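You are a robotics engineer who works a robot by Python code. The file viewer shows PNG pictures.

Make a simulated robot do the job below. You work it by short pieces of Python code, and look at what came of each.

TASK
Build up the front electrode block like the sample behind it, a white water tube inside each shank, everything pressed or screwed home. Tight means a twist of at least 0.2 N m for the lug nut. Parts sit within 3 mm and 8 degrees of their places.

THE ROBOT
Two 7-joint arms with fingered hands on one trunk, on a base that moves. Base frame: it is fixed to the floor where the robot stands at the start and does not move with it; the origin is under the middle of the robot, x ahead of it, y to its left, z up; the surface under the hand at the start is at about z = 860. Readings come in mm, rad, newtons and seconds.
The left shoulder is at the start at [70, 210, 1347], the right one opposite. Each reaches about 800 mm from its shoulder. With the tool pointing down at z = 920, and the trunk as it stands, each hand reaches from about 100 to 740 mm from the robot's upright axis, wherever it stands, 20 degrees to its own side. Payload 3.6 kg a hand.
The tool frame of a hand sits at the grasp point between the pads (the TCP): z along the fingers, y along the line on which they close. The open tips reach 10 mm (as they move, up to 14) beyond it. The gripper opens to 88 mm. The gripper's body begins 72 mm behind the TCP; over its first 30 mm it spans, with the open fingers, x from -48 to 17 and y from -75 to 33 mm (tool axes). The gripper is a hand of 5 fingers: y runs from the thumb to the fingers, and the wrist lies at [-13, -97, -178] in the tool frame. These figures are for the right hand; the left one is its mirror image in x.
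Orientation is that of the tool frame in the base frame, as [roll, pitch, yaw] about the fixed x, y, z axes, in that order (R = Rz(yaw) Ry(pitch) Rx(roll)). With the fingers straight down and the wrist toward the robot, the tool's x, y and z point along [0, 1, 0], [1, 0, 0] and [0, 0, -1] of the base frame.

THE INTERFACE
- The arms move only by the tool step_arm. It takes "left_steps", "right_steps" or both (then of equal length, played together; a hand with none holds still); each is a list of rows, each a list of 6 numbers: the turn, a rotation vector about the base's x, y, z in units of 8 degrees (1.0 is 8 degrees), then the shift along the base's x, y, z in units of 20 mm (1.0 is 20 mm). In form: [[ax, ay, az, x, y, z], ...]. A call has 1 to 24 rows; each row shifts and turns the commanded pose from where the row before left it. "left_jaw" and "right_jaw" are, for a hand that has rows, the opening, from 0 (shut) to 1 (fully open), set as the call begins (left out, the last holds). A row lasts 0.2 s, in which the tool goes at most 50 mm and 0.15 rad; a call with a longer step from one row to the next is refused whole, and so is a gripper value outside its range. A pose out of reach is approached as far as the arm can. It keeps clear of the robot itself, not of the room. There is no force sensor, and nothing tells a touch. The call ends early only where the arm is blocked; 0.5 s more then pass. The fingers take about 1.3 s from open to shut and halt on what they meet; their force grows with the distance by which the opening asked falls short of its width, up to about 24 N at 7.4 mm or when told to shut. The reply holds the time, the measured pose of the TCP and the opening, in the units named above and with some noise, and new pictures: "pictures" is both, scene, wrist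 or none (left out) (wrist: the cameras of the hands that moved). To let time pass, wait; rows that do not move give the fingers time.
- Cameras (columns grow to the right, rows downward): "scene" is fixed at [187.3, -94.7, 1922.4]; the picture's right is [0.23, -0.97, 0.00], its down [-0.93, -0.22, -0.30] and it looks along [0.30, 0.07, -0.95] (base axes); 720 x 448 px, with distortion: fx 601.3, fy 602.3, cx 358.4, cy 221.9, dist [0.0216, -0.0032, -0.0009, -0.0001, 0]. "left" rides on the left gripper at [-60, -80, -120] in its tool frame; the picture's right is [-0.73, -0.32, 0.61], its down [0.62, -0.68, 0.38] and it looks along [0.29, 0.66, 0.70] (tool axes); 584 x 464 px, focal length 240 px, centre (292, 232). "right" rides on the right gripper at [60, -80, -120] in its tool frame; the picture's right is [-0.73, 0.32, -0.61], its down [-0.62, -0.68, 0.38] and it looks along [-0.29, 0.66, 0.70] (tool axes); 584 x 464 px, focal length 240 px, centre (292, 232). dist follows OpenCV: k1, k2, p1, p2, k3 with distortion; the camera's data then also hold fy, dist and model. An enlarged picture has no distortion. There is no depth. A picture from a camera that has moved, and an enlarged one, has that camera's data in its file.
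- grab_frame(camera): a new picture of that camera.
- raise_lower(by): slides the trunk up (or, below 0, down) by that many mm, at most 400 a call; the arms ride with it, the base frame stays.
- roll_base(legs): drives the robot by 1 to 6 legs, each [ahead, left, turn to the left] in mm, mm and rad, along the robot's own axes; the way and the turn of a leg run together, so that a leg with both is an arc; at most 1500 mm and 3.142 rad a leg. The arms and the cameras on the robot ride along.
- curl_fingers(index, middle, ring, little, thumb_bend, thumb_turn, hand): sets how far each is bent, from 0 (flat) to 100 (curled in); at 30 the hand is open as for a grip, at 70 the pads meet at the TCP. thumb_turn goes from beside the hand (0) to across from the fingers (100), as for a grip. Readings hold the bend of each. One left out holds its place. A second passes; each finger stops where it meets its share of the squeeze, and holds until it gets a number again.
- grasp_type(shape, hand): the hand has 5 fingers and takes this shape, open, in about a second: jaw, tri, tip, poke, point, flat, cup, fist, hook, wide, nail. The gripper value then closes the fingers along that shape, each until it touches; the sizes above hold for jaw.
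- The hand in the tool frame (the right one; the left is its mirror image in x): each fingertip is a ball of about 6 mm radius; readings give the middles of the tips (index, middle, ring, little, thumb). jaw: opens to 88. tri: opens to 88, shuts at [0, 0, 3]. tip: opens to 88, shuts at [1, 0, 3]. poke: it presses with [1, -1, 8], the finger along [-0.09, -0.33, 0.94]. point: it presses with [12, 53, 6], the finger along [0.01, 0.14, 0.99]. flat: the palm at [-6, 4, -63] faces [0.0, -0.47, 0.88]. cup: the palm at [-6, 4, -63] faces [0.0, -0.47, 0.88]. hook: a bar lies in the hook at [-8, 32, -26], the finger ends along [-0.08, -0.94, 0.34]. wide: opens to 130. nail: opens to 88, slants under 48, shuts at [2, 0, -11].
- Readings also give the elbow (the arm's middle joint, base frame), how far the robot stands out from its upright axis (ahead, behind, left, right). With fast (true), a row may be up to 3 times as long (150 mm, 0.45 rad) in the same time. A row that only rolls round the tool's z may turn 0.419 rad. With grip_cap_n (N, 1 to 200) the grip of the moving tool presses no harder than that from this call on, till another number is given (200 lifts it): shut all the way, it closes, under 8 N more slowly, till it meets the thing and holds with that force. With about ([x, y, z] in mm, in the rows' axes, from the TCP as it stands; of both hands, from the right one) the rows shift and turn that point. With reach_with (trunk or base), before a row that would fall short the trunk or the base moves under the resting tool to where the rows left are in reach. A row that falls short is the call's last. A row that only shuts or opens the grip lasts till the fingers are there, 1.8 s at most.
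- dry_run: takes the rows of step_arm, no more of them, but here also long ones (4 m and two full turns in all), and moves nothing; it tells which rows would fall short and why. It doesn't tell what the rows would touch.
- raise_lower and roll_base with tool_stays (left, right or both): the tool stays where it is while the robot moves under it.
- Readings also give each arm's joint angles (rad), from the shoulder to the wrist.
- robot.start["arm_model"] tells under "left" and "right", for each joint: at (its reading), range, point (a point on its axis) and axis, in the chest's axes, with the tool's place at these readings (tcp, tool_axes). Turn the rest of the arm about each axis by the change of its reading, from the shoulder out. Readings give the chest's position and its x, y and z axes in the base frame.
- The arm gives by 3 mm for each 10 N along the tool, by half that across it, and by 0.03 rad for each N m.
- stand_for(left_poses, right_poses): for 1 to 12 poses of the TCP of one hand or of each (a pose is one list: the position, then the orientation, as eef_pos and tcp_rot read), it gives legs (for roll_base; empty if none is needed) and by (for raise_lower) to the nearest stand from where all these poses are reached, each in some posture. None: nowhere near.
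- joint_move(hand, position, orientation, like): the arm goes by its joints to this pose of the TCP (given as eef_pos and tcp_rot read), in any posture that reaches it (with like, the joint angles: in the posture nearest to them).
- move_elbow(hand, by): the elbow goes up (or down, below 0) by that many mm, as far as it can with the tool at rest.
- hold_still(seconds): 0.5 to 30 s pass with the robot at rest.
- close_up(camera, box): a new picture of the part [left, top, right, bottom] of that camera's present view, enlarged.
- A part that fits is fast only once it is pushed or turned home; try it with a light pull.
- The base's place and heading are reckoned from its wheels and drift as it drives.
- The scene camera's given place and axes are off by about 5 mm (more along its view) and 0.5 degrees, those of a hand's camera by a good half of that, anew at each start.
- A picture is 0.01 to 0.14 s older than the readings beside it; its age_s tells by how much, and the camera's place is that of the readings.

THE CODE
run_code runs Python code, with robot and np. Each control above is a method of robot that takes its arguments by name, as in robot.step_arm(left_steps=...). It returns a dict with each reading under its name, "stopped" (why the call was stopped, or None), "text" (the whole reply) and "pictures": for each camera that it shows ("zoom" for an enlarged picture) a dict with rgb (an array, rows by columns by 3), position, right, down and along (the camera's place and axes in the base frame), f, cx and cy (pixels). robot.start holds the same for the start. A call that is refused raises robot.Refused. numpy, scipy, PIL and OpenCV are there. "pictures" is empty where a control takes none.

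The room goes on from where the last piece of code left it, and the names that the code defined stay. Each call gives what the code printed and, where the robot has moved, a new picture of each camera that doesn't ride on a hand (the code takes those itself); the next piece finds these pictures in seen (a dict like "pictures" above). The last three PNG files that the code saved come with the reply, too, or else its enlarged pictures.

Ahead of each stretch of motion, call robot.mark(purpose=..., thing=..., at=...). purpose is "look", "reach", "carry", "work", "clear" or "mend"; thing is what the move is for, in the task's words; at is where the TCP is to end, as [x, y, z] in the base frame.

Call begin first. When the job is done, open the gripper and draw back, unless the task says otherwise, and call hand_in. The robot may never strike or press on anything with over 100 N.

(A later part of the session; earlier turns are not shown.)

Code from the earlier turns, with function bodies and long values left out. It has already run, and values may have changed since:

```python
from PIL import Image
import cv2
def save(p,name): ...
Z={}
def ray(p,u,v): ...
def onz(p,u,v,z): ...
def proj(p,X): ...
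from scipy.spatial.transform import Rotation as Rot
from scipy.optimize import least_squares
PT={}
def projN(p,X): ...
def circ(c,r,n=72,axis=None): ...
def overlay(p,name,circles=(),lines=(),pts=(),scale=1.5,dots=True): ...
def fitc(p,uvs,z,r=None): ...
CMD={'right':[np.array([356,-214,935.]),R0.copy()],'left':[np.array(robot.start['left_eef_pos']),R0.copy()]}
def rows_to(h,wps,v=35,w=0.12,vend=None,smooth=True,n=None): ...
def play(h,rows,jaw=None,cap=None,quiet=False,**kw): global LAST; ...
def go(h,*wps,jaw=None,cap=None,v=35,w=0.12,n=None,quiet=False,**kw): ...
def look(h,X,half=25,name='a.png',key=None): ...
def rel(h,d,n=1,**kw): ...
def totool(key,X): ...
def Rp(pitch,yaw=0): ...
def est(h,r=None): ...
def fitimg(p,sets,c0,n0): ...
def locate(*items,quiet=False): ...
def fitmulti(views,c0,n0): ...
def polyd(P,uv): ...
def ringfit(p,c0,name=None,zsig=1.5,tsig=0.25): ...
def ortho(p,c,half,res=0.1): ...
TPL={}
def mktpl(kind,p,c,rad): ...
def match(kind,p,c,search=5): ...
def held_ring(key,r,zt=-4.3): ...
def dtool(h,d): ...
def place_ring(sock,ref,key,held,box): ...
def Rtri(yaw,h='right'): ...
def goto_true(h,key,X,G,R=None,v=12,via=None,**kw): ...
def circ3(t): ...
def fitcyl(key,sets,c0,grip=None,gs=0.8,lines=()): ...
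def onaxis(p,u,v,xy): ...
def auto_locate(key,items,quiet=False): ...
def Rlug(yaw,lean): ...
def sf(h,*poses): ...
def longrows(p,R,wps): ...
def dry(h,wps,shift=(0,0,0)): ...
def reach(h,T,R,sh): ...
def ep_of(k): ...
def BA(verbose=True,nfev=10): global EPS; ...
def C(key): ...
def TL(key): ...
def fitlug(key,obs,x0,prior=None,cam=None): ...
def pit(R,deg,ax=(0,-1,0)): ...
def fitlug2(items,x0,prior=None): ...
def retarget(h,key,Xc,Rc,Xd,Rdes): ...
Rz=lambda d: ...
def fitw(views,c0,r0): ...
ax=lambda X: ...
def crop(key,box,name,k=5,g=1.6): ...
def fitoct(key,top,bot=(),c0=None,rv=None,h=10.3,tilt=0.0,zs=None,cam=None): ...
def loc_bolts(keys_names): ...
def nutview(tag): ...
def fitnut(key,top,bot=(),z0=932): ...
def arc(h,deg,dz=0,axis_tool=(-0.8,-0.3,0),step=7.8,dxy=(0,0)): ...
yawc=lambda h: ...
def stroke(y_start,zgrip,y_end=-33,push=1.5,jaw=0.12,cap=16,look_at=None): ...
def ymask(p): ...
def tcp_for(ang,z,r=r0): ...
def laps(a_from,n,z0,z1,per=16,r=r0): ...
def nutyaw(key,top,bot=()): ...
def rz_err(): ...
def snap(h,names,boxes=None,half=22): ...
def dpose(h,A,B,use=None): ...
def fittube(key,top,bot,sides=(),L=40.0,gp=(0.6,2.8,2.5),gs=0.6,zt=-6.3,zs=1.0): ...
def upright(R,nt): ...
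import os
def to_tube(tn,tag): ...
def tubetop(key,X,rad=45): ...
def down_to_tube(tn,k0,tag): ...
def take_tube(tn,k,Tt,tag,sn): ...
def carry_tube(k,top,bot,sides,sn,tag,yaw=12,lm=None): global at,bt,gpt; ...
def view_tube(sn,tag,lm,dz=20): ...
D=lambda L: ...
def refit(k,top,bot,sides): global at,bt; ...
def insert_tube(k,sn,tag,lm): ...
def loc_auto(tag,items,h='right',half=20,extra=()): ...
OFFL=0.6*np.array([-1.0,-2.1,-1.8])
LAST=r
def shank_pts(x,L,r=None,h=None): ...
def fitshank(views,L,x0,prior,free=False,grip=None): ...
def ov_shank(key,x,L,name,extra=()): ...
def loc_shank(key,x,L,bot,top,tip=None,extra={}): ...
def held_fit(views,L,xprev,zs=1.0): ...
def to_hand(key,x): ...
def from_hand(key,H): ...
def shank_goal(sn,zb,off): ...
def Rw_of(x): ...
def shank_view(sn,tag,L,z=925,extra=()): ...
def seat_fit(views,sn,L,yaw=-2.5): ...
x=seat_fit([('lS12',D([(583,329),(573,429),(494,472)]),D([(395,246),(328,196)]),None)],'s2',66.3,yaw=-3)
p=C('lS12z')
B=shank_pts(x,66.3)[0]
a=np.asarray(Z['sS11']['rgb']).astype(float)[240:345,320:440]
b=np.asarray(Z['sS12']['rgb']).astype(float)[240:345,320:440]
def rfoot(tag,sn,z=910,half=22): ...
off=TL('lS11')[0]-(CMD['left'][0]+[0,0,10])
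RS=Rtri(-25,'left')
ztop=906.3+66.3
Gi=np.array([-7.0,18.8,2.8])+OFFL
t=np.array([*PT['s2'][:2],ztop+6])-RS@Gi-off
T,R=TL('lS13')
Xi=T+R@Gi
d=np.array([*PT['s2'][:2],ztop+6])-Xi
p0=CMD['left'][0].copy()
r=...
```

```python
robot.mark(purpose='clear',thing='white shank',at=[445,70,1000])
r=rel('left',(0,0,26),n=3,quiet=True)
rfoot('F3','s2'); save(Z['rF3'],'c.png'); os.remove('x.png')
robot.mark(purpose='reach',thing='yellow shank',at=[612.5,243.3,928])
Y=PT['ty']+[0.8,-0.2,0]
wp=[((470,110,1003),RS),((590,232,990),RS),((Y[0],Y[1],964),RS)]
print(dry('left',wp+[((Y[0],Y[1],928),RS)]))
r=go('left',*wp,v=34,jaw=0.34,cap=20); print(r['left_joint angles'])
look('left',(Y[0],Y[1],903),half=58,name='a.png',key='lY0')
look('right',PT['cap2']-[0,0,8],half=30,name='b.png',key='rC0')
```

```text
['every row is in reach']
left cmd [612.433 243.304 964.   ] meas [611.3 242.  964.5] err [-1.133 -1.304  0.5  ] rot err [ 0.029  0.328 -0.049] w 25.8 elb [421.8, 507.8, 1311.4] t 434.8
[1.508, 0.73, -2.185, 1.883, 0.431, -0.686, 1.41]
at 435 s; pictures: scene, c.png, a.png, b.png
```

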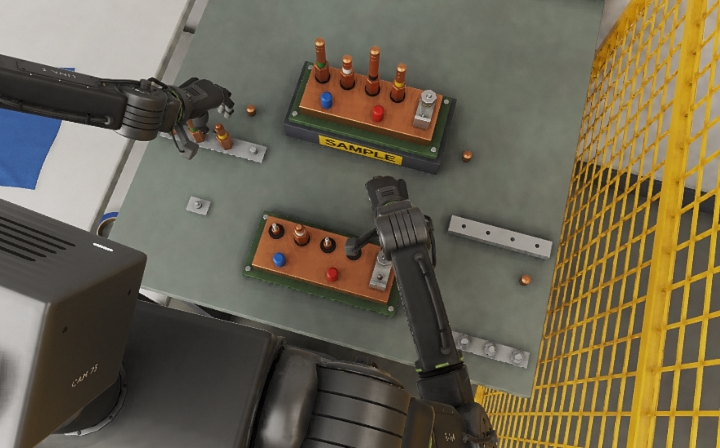

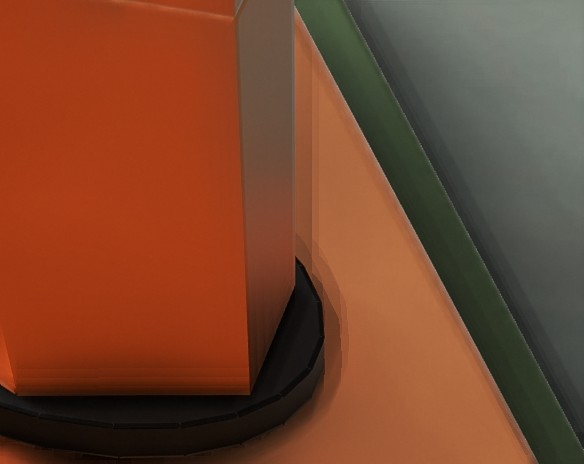

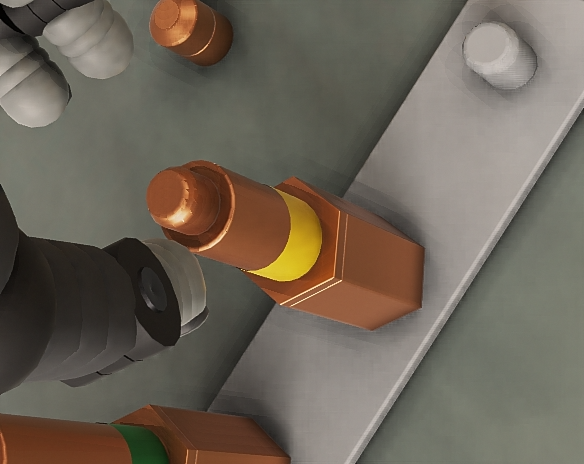

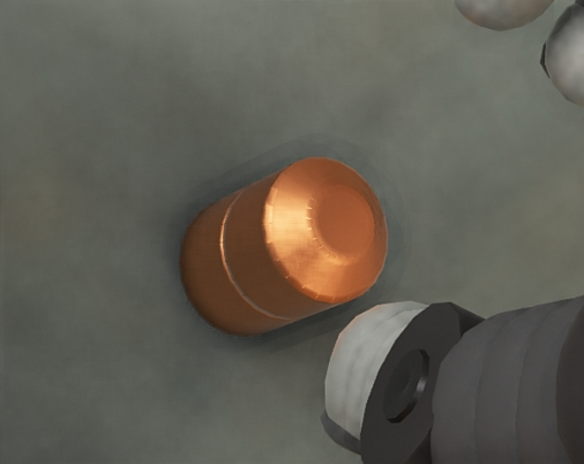

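```python
look('right',PT['s3']+[0,0,8],half=22,name='a.png',key='rC0b')
print(proj(C('rC0b'),PT['s3']),proj(C('rC0'),PT['cap2']),PT['cap2'])
p=C('rC0'); X=onz(p,344,220,PT['cap2'][2]); print(X)
sh=[(264,225),(275,180),(310,157),(360,170),(388,225),(375,280),(335,305),(290,285)]
for z in (876,877,878): print(z,fitc(p,sh,z))
for z in (860.5,861.5): print(z,fitc(p,[(180,262),(195,310),(235,335),(195,220)],z,r=8))
for z in (867,869): print(z,fitc(p,[(221,245),(235,200),(240,292),(275,317)],z,r=8))
```

```text
[291.449 282.049] [336.984 216.469] [539.744 -65.457 880.883]
[540.303 -66.22  880.883]
876 (array([541.561, -66.572,   8.293]), np.float64(0.2657661535800724))
877 (array([540.822, -66.435,   8.238]), np.float64(0.26400769849534544))
878 (array([540.084, -66.298,   8.183]), np.float64(0.2622492433339003))
860.5 (array([539.741, -66.353]), np.float64(0.13181120426646675))
861.5 (array([539.142, -66.245]), np.float64(0.14871299077684075))
867 (array([541.469, -66.526]), np.float64(0.10477893752024592))
869 (array([540.2  , -66.299]), np.float64(0.12429187837751776))
at 435 s; pictures: a.png
```

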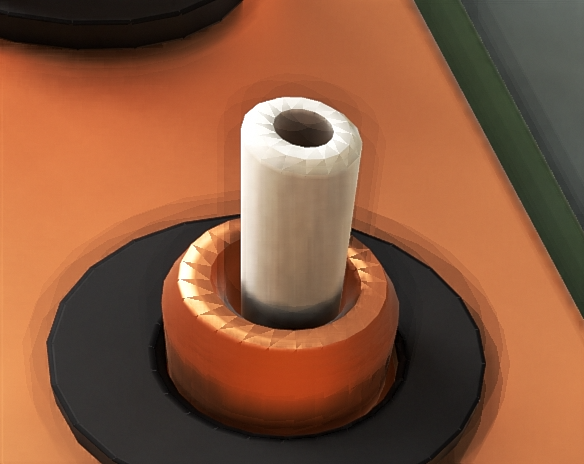

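```python
locate(('rC0b',{'s3':(288,282)}),('rC0',{'cap2':(344,220)}))
GC=np.array([-0.5,0.6,2.8]); CH=20.7
def fitcap(key,top,sh,gr=(),bot=(),sides=(),c0=None,prior=(5,5,5,.2,.2),grip=None):
    p=C(key)
    def f(x):
        n=np.array([x[3],x[4],1.]); n/=np.linalg.norm(n); e=[]
        if top is not None: e+=list((proj(p,x[:3])-top)/2.5)
        for uvs,rad,off in ((sh,8.15,-3.1),(gr,8.05,-12.0),(bot,8.0,-CH)):
            if len(uvs): e+=list(polyd(projN(p,circ(x[:3]+n*off,rad,72,n)),np.array(uvs,float))/1.5)
        for uv in sides:
            o,d=ray(p,*uv); m=np.cross(d,n); m/=np.linalg.norm(m); e.append((abs((o-x[:3])@m)-8.1)/0.15)
        if grip is not None:
            g=grip[0]-x[:3]; e+=list((g-n*(g@n))/grip[1])
        return np.array(e+list((x-np.array([*c0,0,0]))/np.array(prior)))
    s=least_squares(f,[*c0,0,0],x_scale=[1,1,1,.05,.05],loss='soft_l1'); x=s.x; n=np.array([x[3],x[4],1.]); n/=np.linalg.norm(n)
    print('cap top',x[:3],'lean',np.degrees(n[:2]),'bottom',x[:3]-CH*n,'tool',totool(key,x[:3]),'res',np.abs(s.fun).max().round(1)); return x[:3],n
def ov_cap(key,c,n,name,extra=()): overlay(C(key),name,circles=[(c,3.5,n),(c-3.1*n,8.15,n),(c-CH*n,8,n)]+list(extra))
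c,n=fitcap('rC0',(344,220),sh,c0=PT['cap2'],prior=(5,5,.1,1e-4,1e-4))
r=goto_true('right','rC0',c-[0,0,9],GC,v=12,jaw=0.3,cap=12)
look('right',PT['cap2']-[0,0,8],half=30,name='a.png',key='rC1'); ov_cap('rC1',c,n,'a.png')
```

```text
view shift [ 0.449  0.535 -1.265] max res 0.4 TCP [540.549 -67.756 904.683]
cap top [539.74  -65.656 880.881] lean [-0. -0.] bottom [539.74  -65.656 860.181] tool [ 3.253 -0.683 23.676] res 1.8
right cmd [538.858 -63.392 871.456] meas [539.2 -64.5 876.5] err [ 0.342 -1.108  5.044] rot err [-0.047 -0.312 -0.077] w 24.6 elb [178.4, -236.3, 1070.3] t 436.0
at 436 s; pictures: scene, a.png
```

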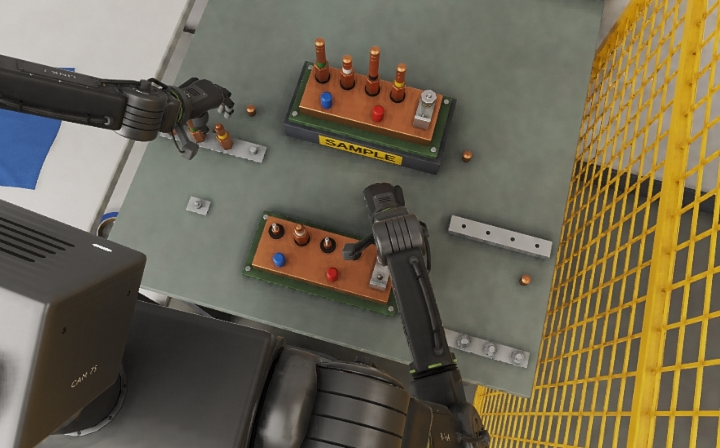

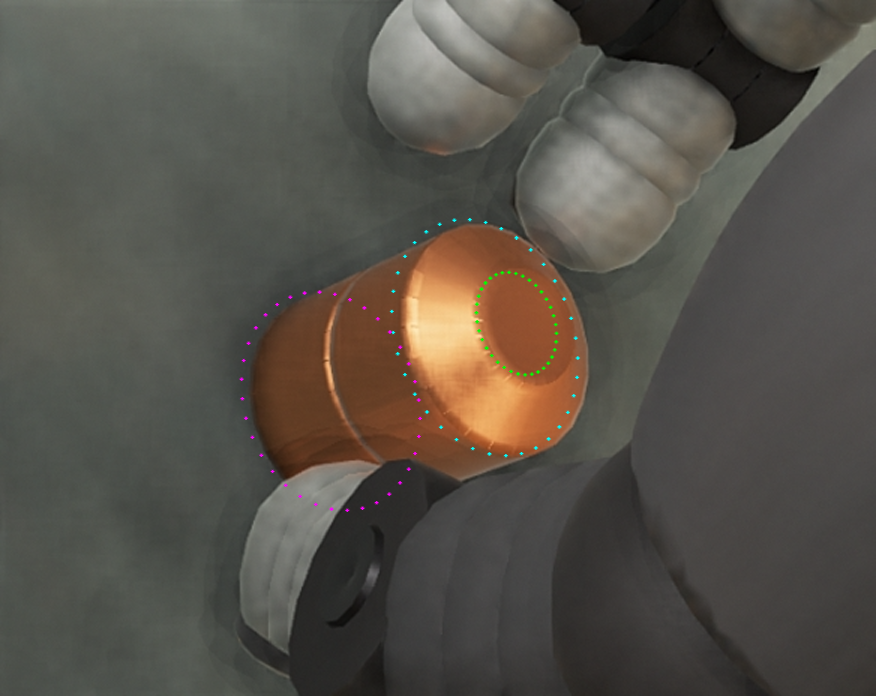

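```python
import inspect
locate(('rC1',{'cap2':(352,217)}))
ov_cap('rC1',c,n,'a.png')
print(totool('rC1',c-np.array([0,0,9])))
save(robot.grab_frame(camera='right')['pictures']['right'],'b.png')
save(robot.grab_frame(camera='scene')['pictures']['scene'],'c.png')
```

```text
view shift [-0.317  0.68  -0.443] max res 0.1 TCP [539.547 -64.03  875.107]
[-1.411 -0.621  3.273]
at 436 s; pictures: a.png, b.png, c.png
```

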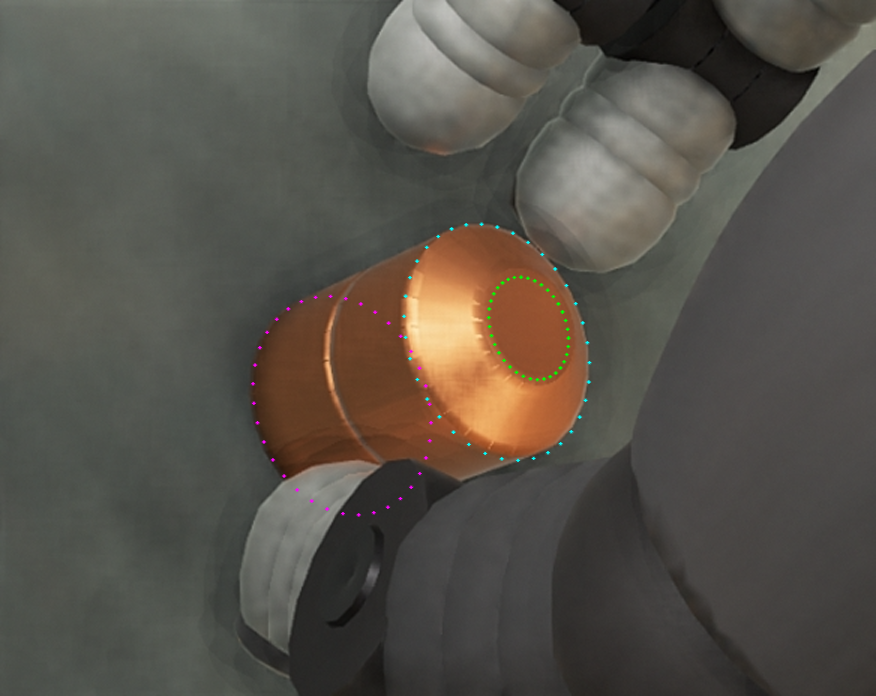

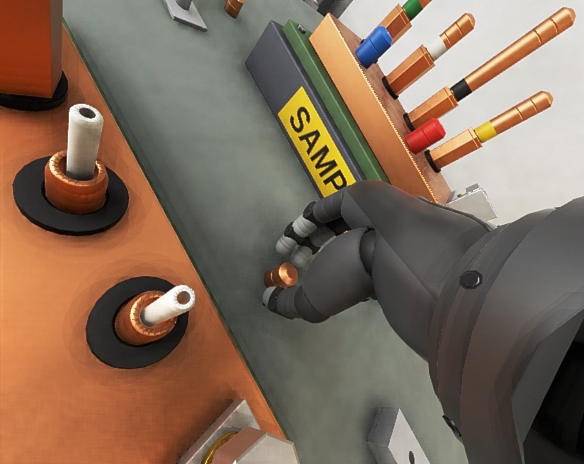

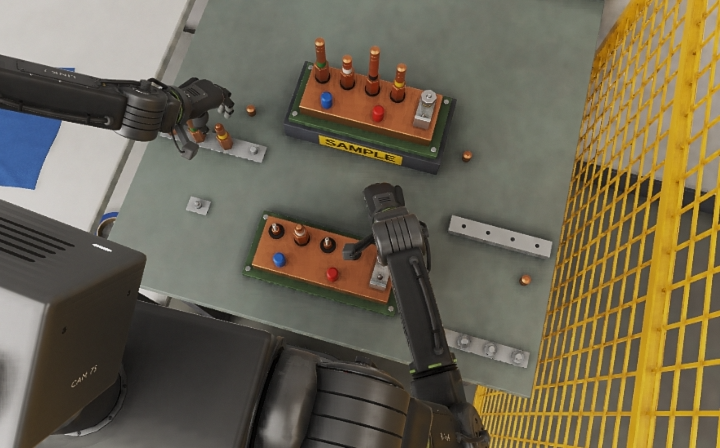

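```python
robot.mark(purpose='reach',thing='copper cap for the white shank',at=[539,-65,875])
goto_true('right','rC1',c-np.array([0,0,9]),GC,n=1,jaw=0.08,cap=10)
print(LAST['right_fingertips'])
look('right',c-[0,0,9],half=22,name='a.png',key='rC2'); ov_cap('rC2',c,n,'a.png')
```

```text
right cmd [538.174 -64.753 870.989] meas [538.5 -66.1 875.3] err [ 0.326 -1.347  4.311] rot err [-0.047 -0.312 -0.077] w 12.0 elb [178.9, -233.3, 1067.6] t 436.8
[[8.0, 11.4, 2.5], [-7.5, 11.7, 4.1], [-21.3, -5.8, -46.9], [-31.1, -7.2, -52.3], [0.1, -13.7, 3.4]]
at 437 s; pictures: scene, a.png
```

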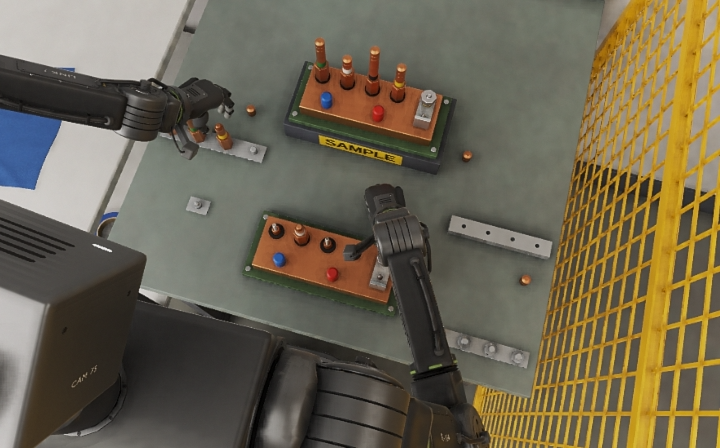

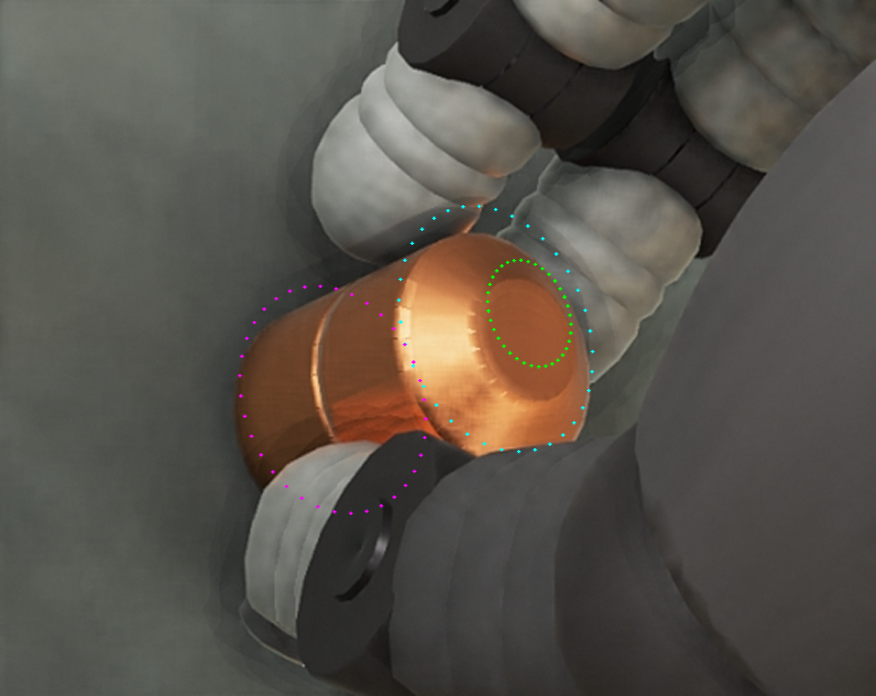

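```python
OFF=np.array([-0.3,0.3,3.8])
R=Rtri(20)
tgt=np.array([*PT['s2'][:2],972.5+8+CH-9])-R@GC-OFF
print(tgt)
robot.mark(purpose='carry',thing='copper cap onto the white shank',at=[455,51,975])
p0=CMD['right'][0].copy()
go('right',p0+[0,0,12],n=2,quiet=True)
go('right',p0+[0,2,70],(np.array([505,-10,995]),Rtri(22)),(tgt+[8,-8,3],R),(tgt,R),v=30)
print(LAST['right_fingertips'])
look('right',(*PT['s2'][:2],982),half=35,name='a.png',key='rC3')
save(robot.grab_frame(camera='right')['pictures']['right'],'b.png')
look('left',(*PT['s2'][:2],975),half=45,name='c.png',key='lC3')
```

```text
[454.618  51.258 991.159]
right cmd [454.618  51.258 991.159] meas [455.2  50.9 994.1] err [ 0.582 -0.358  2.941] rot err [ 0.25  -0.189  0.167] w 11.6 elb [408.9, -271.5, 1234.1] t 440.1
[[6.6, 8.7, 2.8], [-7.8, 9.9, 2.8], [-21.8, -4.3, -54.6], [-31.0, -5.6, -58.7], [-0.7, -11.2, 2.0]]
Traceback (most recent call last):
  File "code290", line 12, in <module>
    look('left',(*PT['s2'][:2],975),half=45,name='c.png',key='lC3')
    ~~~~^^^^^^^^^^^^^^^^^^^^^^^^^^^^^^^^^^^^^^^^^^^^^^^^^^^^^^^^^^^
  File "code19", line 44, in look
    z=zoom(h,[int(l),int(tp),int(l+2*s),int(tp+2*t)],name,key)
  File "code3", line 3, in zoom
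    r=robot.close_up(camera=cam,box=box); z=r['pictures']['zoom']; save(z,name)
Refused: -53 is not a number from 0 to 584
at 440 s; pictures: scene, a.png, b.png
```

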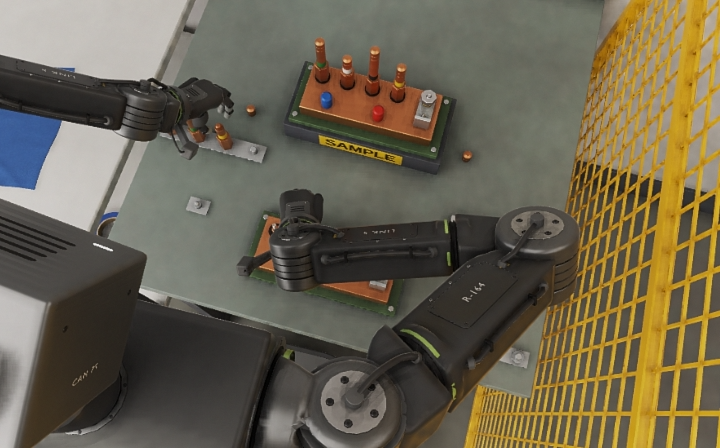

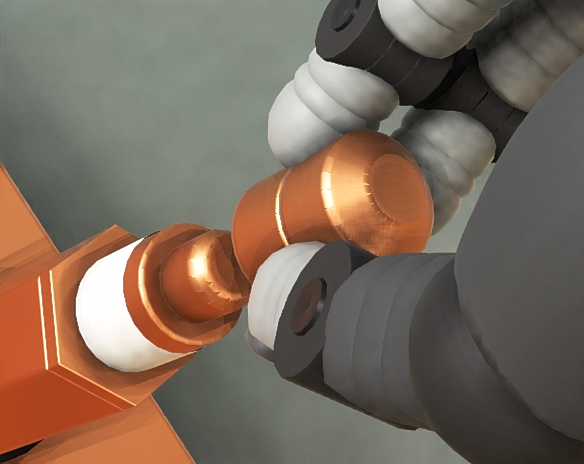

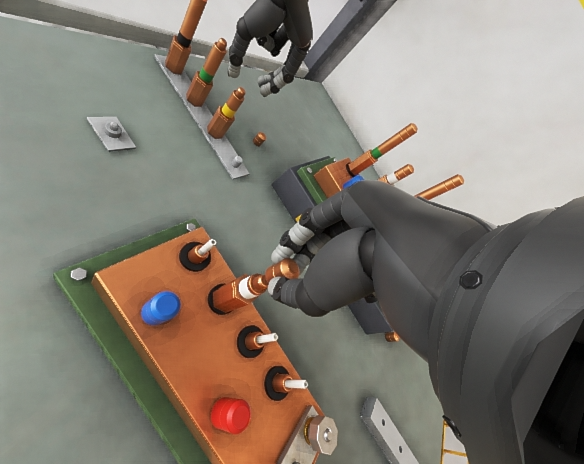

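```python
loc_auto('C3',[('bolt','bFL')] if False else [],h='right') if False else None
print([k for k in PT])
look('right',(*PT['s2'][:2],990),half=20,name='a.png',key='rC3a'); overlay(C('rC3a'),'a.png')
look('right',(*PT['s2'][:2],962),half=24,name='b.png',key='rC3b'); overlay(C('rC3b'),'b.png',circles=[((*PT['s2'][:2],962.5),8.25),((*PT['s2'][:2],972.5),4),((*PT['s2'][:2],962.5),5)])
print(TL('rC3a'))
```

```text
['SbBL', 'SbBR', 'SbFR', 'Sblue', 'ScFR', 'Sg', 'Sk', 'Snut', 'Sred', 'Sw', 'Sy', 'bBL', 'bFL', 'bFR', 'cFL', 'cFR', 'cap1', 'cap2', 'cap3', 'cap4', 'h1', 'h2', 'lg1', 'lg2', 'nut', 'pB', 'pin', 's1', 's2', 's4', 'st1', 'st2', 't3', 't4', 'tg', 'tw', 'ty', 'w1', 'w2', 'w3', 'w4', 'wpeg', 'bBR', 'blue', 'cBR', 'pR', 'red', 'rk1', 'rp1', 'rp4', 'rs1', 'rs2', 'rs4', 'stud', 't1', 'rp3', 't2', 'rp2', 'st3', 'tk', 's3', 'SbFL', 'tabFI', 'tabFO', 'tabNI', 'tabNO', 'redtop', 'bluetop', 'u1', 'u2', 'u3', 'u4']
(array([454.161,  50.224, 991.833]), array([[-0.343,  0.938,  0.046],
       [ 0.939,  0.345, -0.02 ],
       [-0.035,  0.036, -0.999]]))
at 440 s; pictures: a.png, b.png
```

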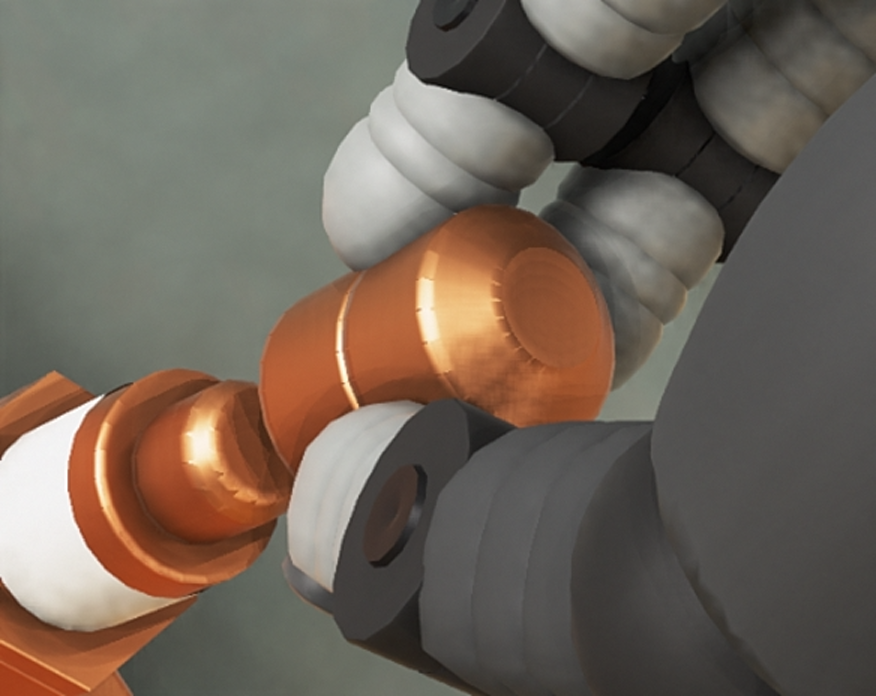

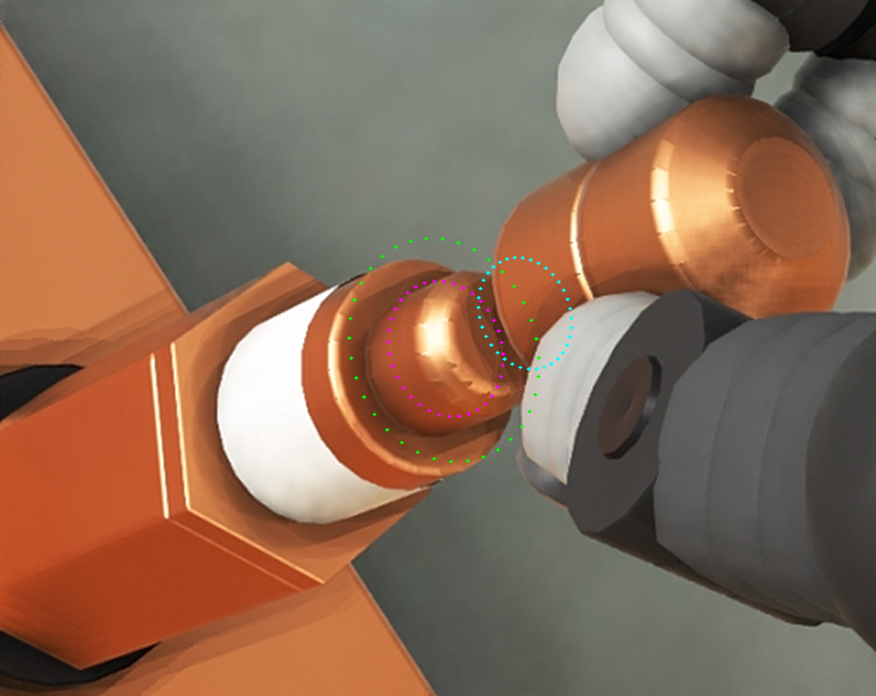

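```python
print(list(TPL))
loc_auto('C3',[('bolt','bFL'),('bolt','bBL'),('bolt','bBR')][:2],h='right')
ims=[]
for nme in ('u1','u3','u4','bluetop','redtop'):
    look('right',PT[nme],half=12,name='x.png',key='rC3'+nme)
    overlay(C('rC3'+nme),'x.png',circles=[(PT[nme],3.0)],scale=0.75) if nme[0]=='u' else overlay(C('rC3'+nme),'x.png',circles=[(PT[nme],8.0)],scale=0.75)
    ims.append(np.array(Image.open('x.png')))
os.remove('x.png')
ims.append(ims[0]*0)
Image.fromarray(np.vstack([np.hstack(ims[:3]),np.hstack(ims[3:])])).save('a.png')
xw=np.array([*PT['s2'][:2],906.2,np.radians(-2.5),0,0])
ov_shank('rC3b',xw,66.3,'b.png',extra=[((*PT['s2'][:2],962.5),8.25),((*PT['s2'][:2],962.5),5)])
```

```text
['boss', 'peg', 'bolt', 'bolt2', 'captop']
[('bFL', 0.88, [-1.9, 0.2]), ('bBL', 0.75, [-2.4, -0.3])]
view shift [ 1.796 -0.194  0.75 ] max res 1.4 TCP [455.961  50.029 992.581]
at 440 s; pictures: a.png, b.png
```

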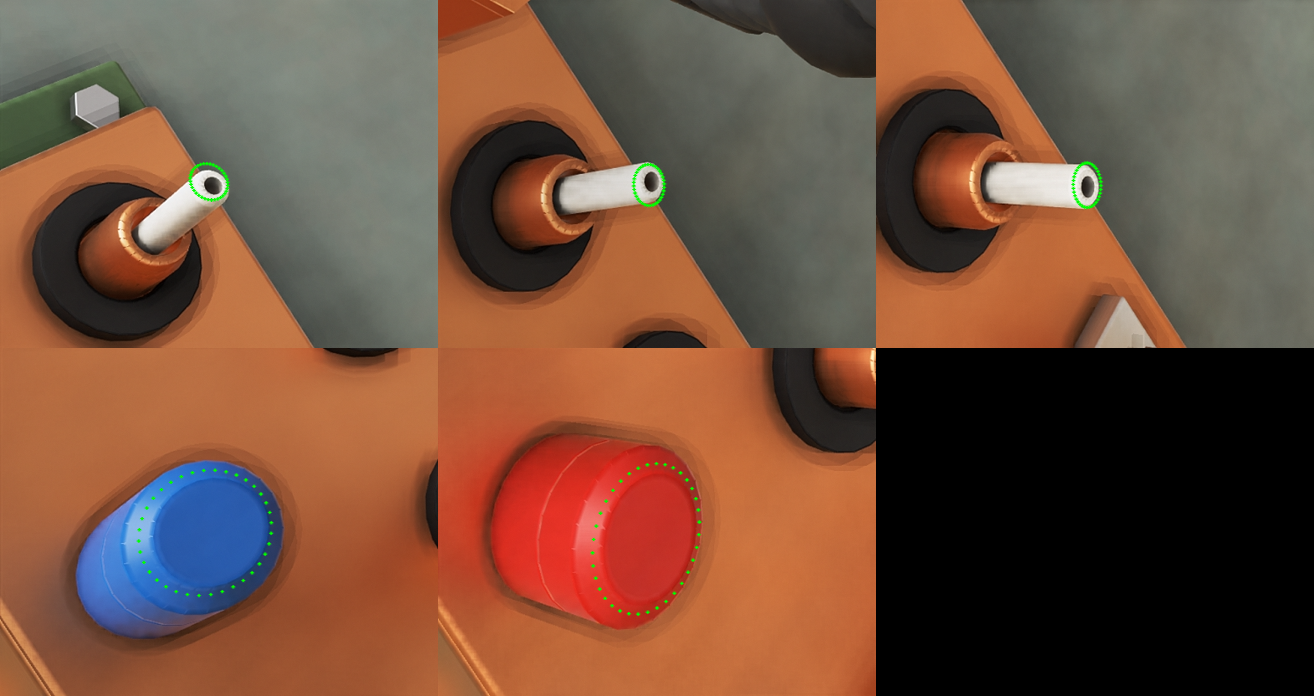

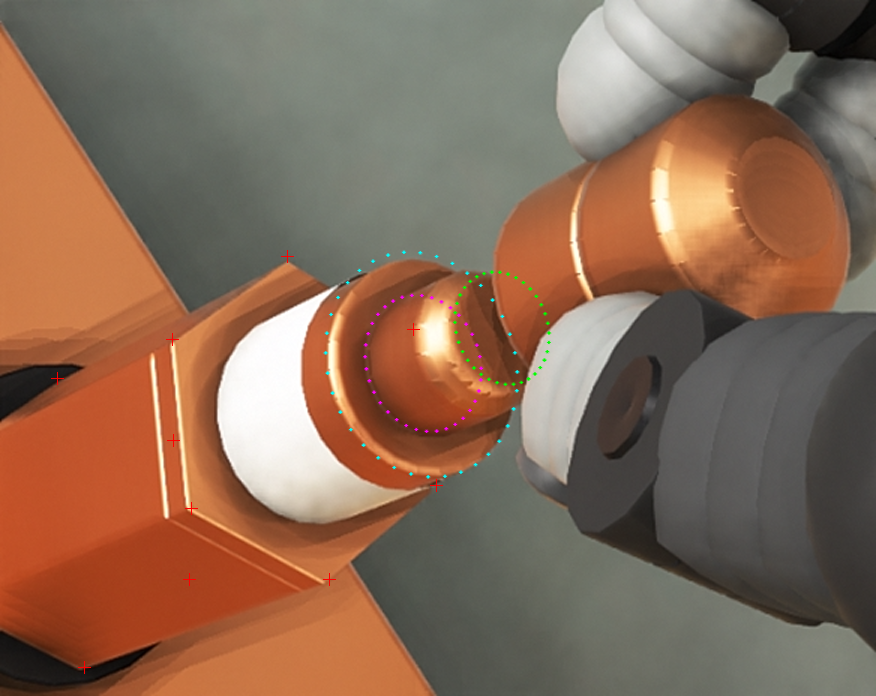

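```python
items=[]
for k,nm in (('rC3_bFL','bFL'),('rC3_bBL','bBL')):
    X,s=match('bolt',C(k),PT[nm],search=4); items.append((k,{nm:proj(C(k),X)}))
B,Tp,tp,_=shank_pts(xw,66.3); p=C('rC3b'); pairs={}
for P,Ls in ((B,D([(83,668)])),(Tp,D([(288,263),(174,343),(189,511),(324,583)]))):
    U=projN(p,P)
    for uv in Ls: pairs[tuple(P[np.argmin(((U-uv)**2).sum(1))])]=uv
items.append(('rC3b',pairs)); locate(*items)
T,Rr=TL('rC3a'); t=np.array(LAST['right_fingertips']); g=np.array([0.25*(t[0,0]+t[1,0])+0.5*t[4,0],0.25*(t[0,1]+t[1,1])+0.5*t[4,1]+0.9,2.5]); print(g)
c0=T+Rr@GC+[0,0,9]
cc,nn=fitcap('rC3a',D([(548,307)])[0],D([(430,262),(427,300),(433,345),(450,385),(490,207),(540,218),(590,270),(612,340),(608,395)]),D([(358,275),(343,310),(342,350),(355,405)]),D([(283,310),(262,360),(264,410),(290,470)]),D([(320,287),(400,250)]),c0=c0)
ov_cap('rC3a',cc,nn,'a.png',extra=[((*PT['s2'][:2],962.5),8.25),(cc-12*nn,8.05,nn)])
cc2,nn2=fitcap('rC3a',D([(548,307)])[0],D([(430,262),(427,300),(433,345),(450,385),(490,207),(540,218),(590,270),(612,340),(608,395)]),D([(358,275),(343,310),(342,350),(355,405)]),D([(283,310),(262,360),(264,410),(290,470)]),D([(320,287),(400,250)]),c0=c0,grip=(T+Rr@g,0.6))
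save(robot.grab_frame(camera='left')['pictures']['left'],'b.png')
```

```text
view shift [ 1.863 -0.043  1.003] max res 1.8 TCP [456.03   50.174 992.841]
[-0.65 -0.05  2.5 ]
cap top [ 458.379   50.417 1000.54 ] lean [ 2.029 -0.576] bottom [457.645  50.625 979.854] tool [-0.85   2.564 -7.586] res 1.7
cap top [ 457.935   50.505 1001.03 ] lean [ 1.983 -0.534] bottom [457.219  50.698 980.344] tool [-0.632  2.196 -8.099] res 2.1
at 440 s; pictures: a.png, b.png
```

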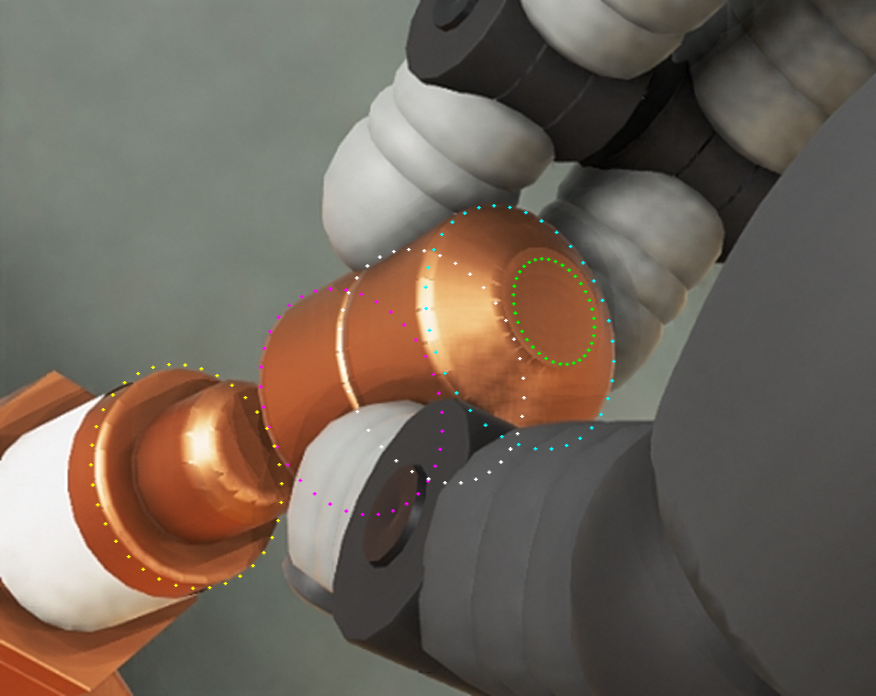

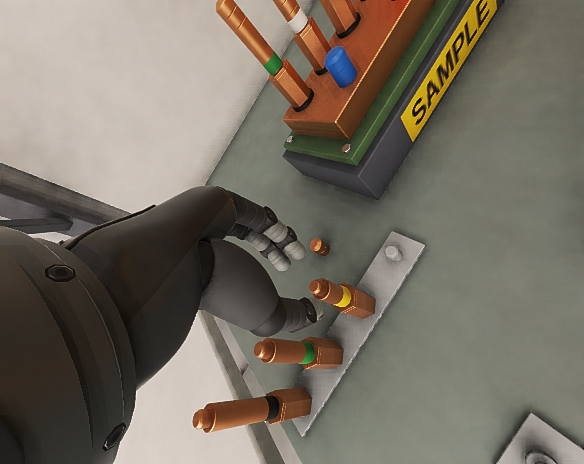

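```python
def Rn(n):
    n=np.array(n)/np.linalg.norm(n); ax=np.cross([0,0,1.],n); s=np.linalg.norm(ax)
    return np.eye(3) if s<1e-9 else Rot.from_rotvec(ax/s*np.arcsin(s)).as_matrix()
def cap_to_hand(key,c,n):
    T,R=TL(key); return R.T@(c-T),R.T@n
def cap_from_hand(key,H):
    T,R=TL(key); return T+R@H[0],R@H[1]
HC=cap_to_hand('rC3a',cc2,nn2)
t,Rd=retarget('right','rC3a',cc2-CH*nn2,Rn(nn2),[*PT['s2'][:2],974.3],np.eye(3))
print(t-CMD['right'][0])
go('right',(t,Rd),n=2)
def locv(tag,h,sn,z,half=24):
    loc_auto(tag,[('bolt','bFL'),('bolt','bBL')],h=h)
look('right',(*PT['s2'][:2],978),half=28,name='a.png',key='rC4')
loc_auto('C4',[('bolt','bFL'),('bolt','bBL')],h='right')
c4,n4=cap_from_hand('rC4',HC); print(c4-CH*n4,np.degrees(n4[:2]),LAST['right_fingertips'])
ov_cap('rC4',c4,n4,'a.png',extra=[((*PT['s2'][:2],962.5),8.25),(c4-12*n4,8.05,n4)])
```

```text
[-2.481  0.636 -6.088]
right cmd [452.137  51.895 985.071] meas [450.8  51.8 988.9] err [-1.337 -0.095  3.829] rot err [0.12  0.093 0.239] w 11.6 elb [438.9, -241.3, 1271.1] t 441.1
[('bFL', 0.9, [-0.8, -0.7]), ('bBL', 0.77, [-1.0, -1.1])]
view shift [0.755 0.755 0.281] max res 1.1 TCP [453.209  50.893 987.162]
[454.757  51.265 974.699] [0.334 0.166] [[6.6, 8.7, 2.8], [-7.8, 9.9, 2.8], [-21.8, -4.3, -54.6], [-31.0, -5.6, -58.7], [-0.7, -11.2, 2.0]]
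at 441 s; pictures: scene, a.png
```

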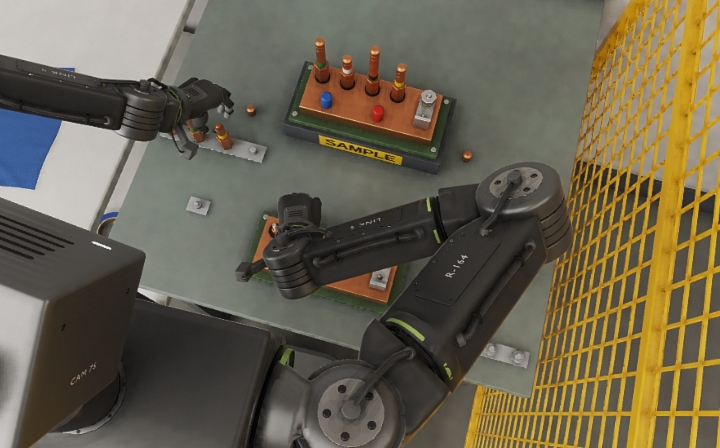

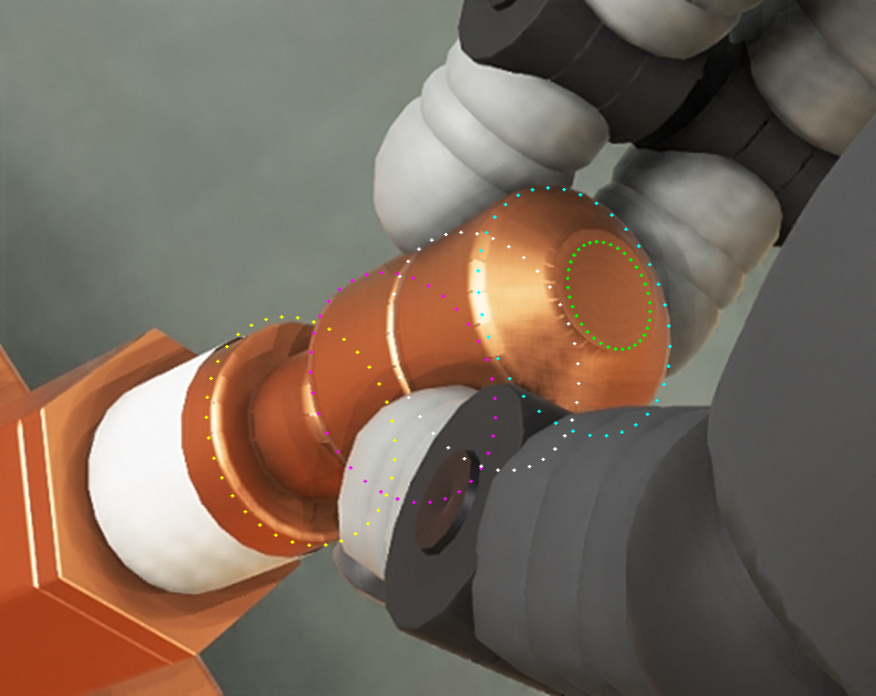

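```python
rel('right',[0.2,0,-7.5],n=3)
look('right',(*PT['s2'][:2],974),half=28,name='a.png',key='rC5')
loc_auto('C5',[('bolt','bFL'),('bolt','bBL')],h='right')
c4,n4=cap_from_hand('rC5',HC); print(c4-CH*n4,np.degrees(n4[:2]),LAST['right_fingertips'])
ov_cap('rC5',c4,n4,'a.png',extra=[((*PT['s2'][:2],962.5),8.25),(c4-12*n4,8.05,n4)])
```

```text
right cmd [452.337  51.895 977.571] meas [453.   53.1 982. ] err [0.663 1.205 4.429] rot err [ 0.09  -0.162  0.195] w 11.6 elb [442.8, -237.9, 1271.2] t 442.1
[('bFL', 0.91, [-1.0, 0.3]), ('bBL', 0.77, [-0.6, -0.1])]
view shift [ 1.117 -0.015 -0.688] max res 0.9 TCP [453.77   51.553 980.489]
[455.345  51.895 968.029] [0.213 0.298] [[8.5, 9.3, 3.2], [-8.2, 11.1, 3.2], [-21.8, -4.3, -54.6], [-31.0, -5.6, -58.7], [-0.6, -10.7, 1.9]]
at 442 s; pictures: scene, a.png
```

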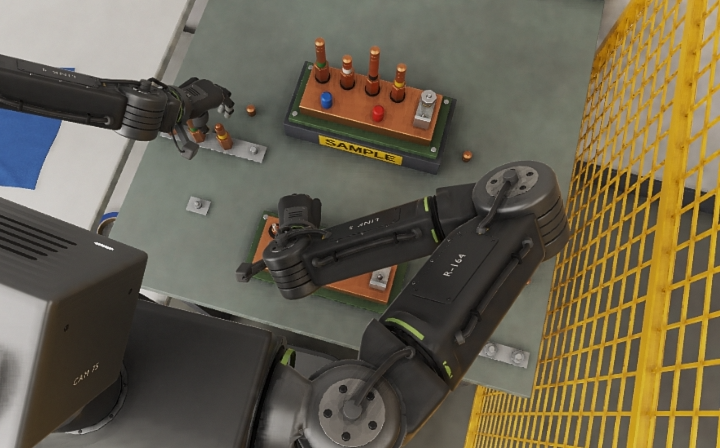

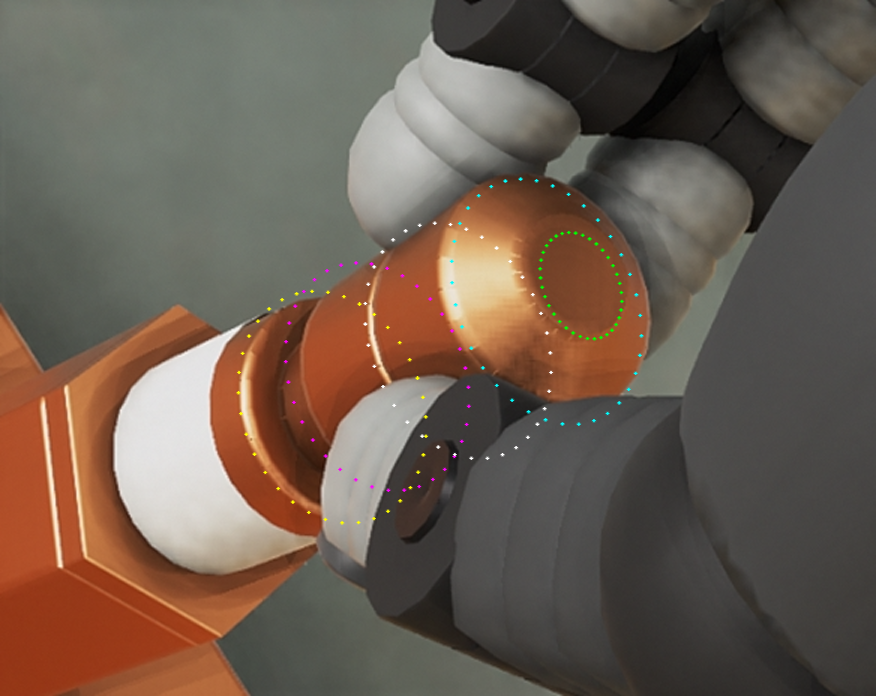

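```python
c5,n5=fitcap('rC5',D([(577,274)])[0],D([(452,235),(446,275),(452,310),(470,350),(520,177),(580,190),(630,250),(650,320),(640,380)]),D([(385,255),(371,295),(373,340),(388,383)]),D([(318,305),(303,345),(302,385),(312,420),(328,447)]),D([(350,272),(420,233)]),c0=c4,prior=(2,2,2,.2,.2))
ov_cap('rC5',c5,n5,'a.png',extra=[((*PT['s2'][:2],962.5),8.25),(c5-12*n5,8.05,n5)])
look('right',(*PT['s2'][:2],965),half=10,name='b.png',key='rC5b'); overlay(C('rC5b'),'b.png')
```

```text
cap top [454.915  52.62  989.473] lean [-2.344  5.214] bottom [455.762  50.737 968.876] tool [ 0.077  1.98  -8.901] res 2.0
at 442 s; pictures: a.png, b.png
```

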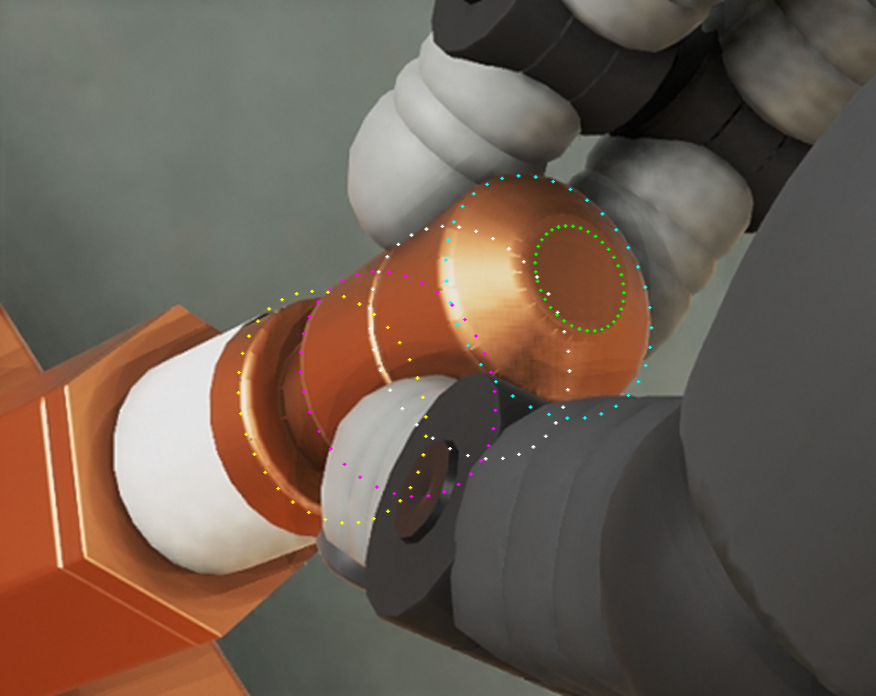

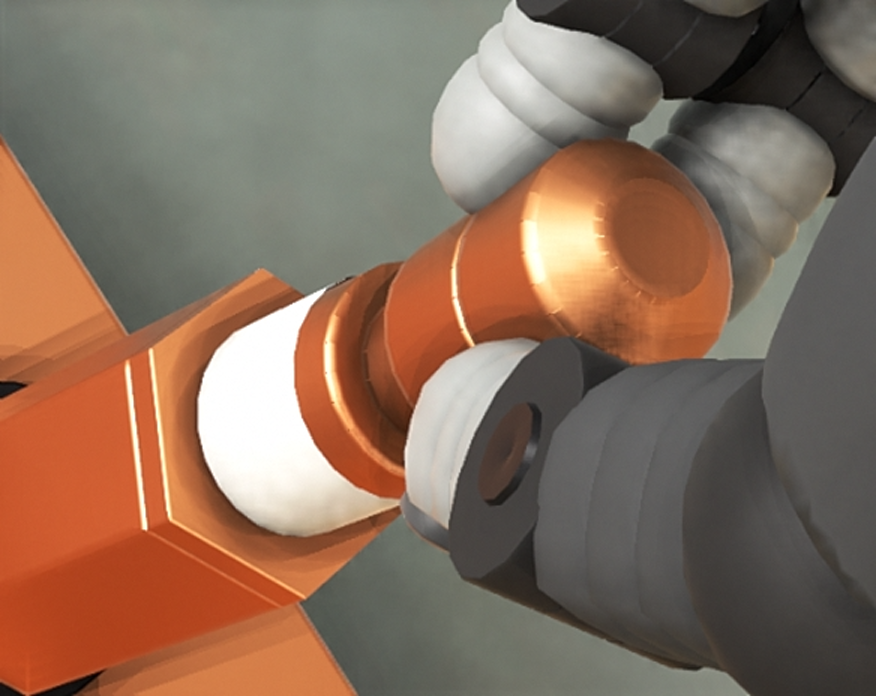

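```python
robot.mark(purpose='work',thing='press the copper cap home on the white shank',at=[453.7,50.8,973])
p0=CMD['right'][0].copy()
go('right',p0+[0,-0.9,-1],p0+[0,-0.9,-7.5],n=4)
look('right',(*PT['s2'][:2],970),half=28,name='a.png',key='rC6')
loc_auto('C6',[('bolt','bFL'),('bolt','bBL')],h='right')
c4,n4=cap_from_hand('rC6',HC); print(c4-CH*n4,np.degrees(n4[:2]),LAST['right_fingertips'])
ov_cap('rC6',np.array([*PT['s2'][:2],962.5+CH]),np.array([0,0,1.]),'a.png')
```

```text
right cmd [452.337  50.995 970.071] meas [452.6  51.8 975.8] err [0.263 0.805 5.729] rot err [ 0.252 -0.103  0.195] w 11.1 elb [440.7, -240.5, 1267.6] t 443.5
[('bFL', 0.88, [-0.4, 0.1]), ('bBL', 0.7, [-1.3, -0.2])]
view shift [ 0.196 -0.294  1.281] max res 1.2 TCP [453.685  50.846 974.712]
[455.275  51.226 962.255] [0.134 0.141] [[8.3, 8.0, 2.6], [-6.9, 10.8, 2.2], [-21.8, -4.3, -54.6], [-31.0, -5.6, -58.7], [-0.7, -9.2, 1.0]]
at 443 s; pictures: scene, a.png
```

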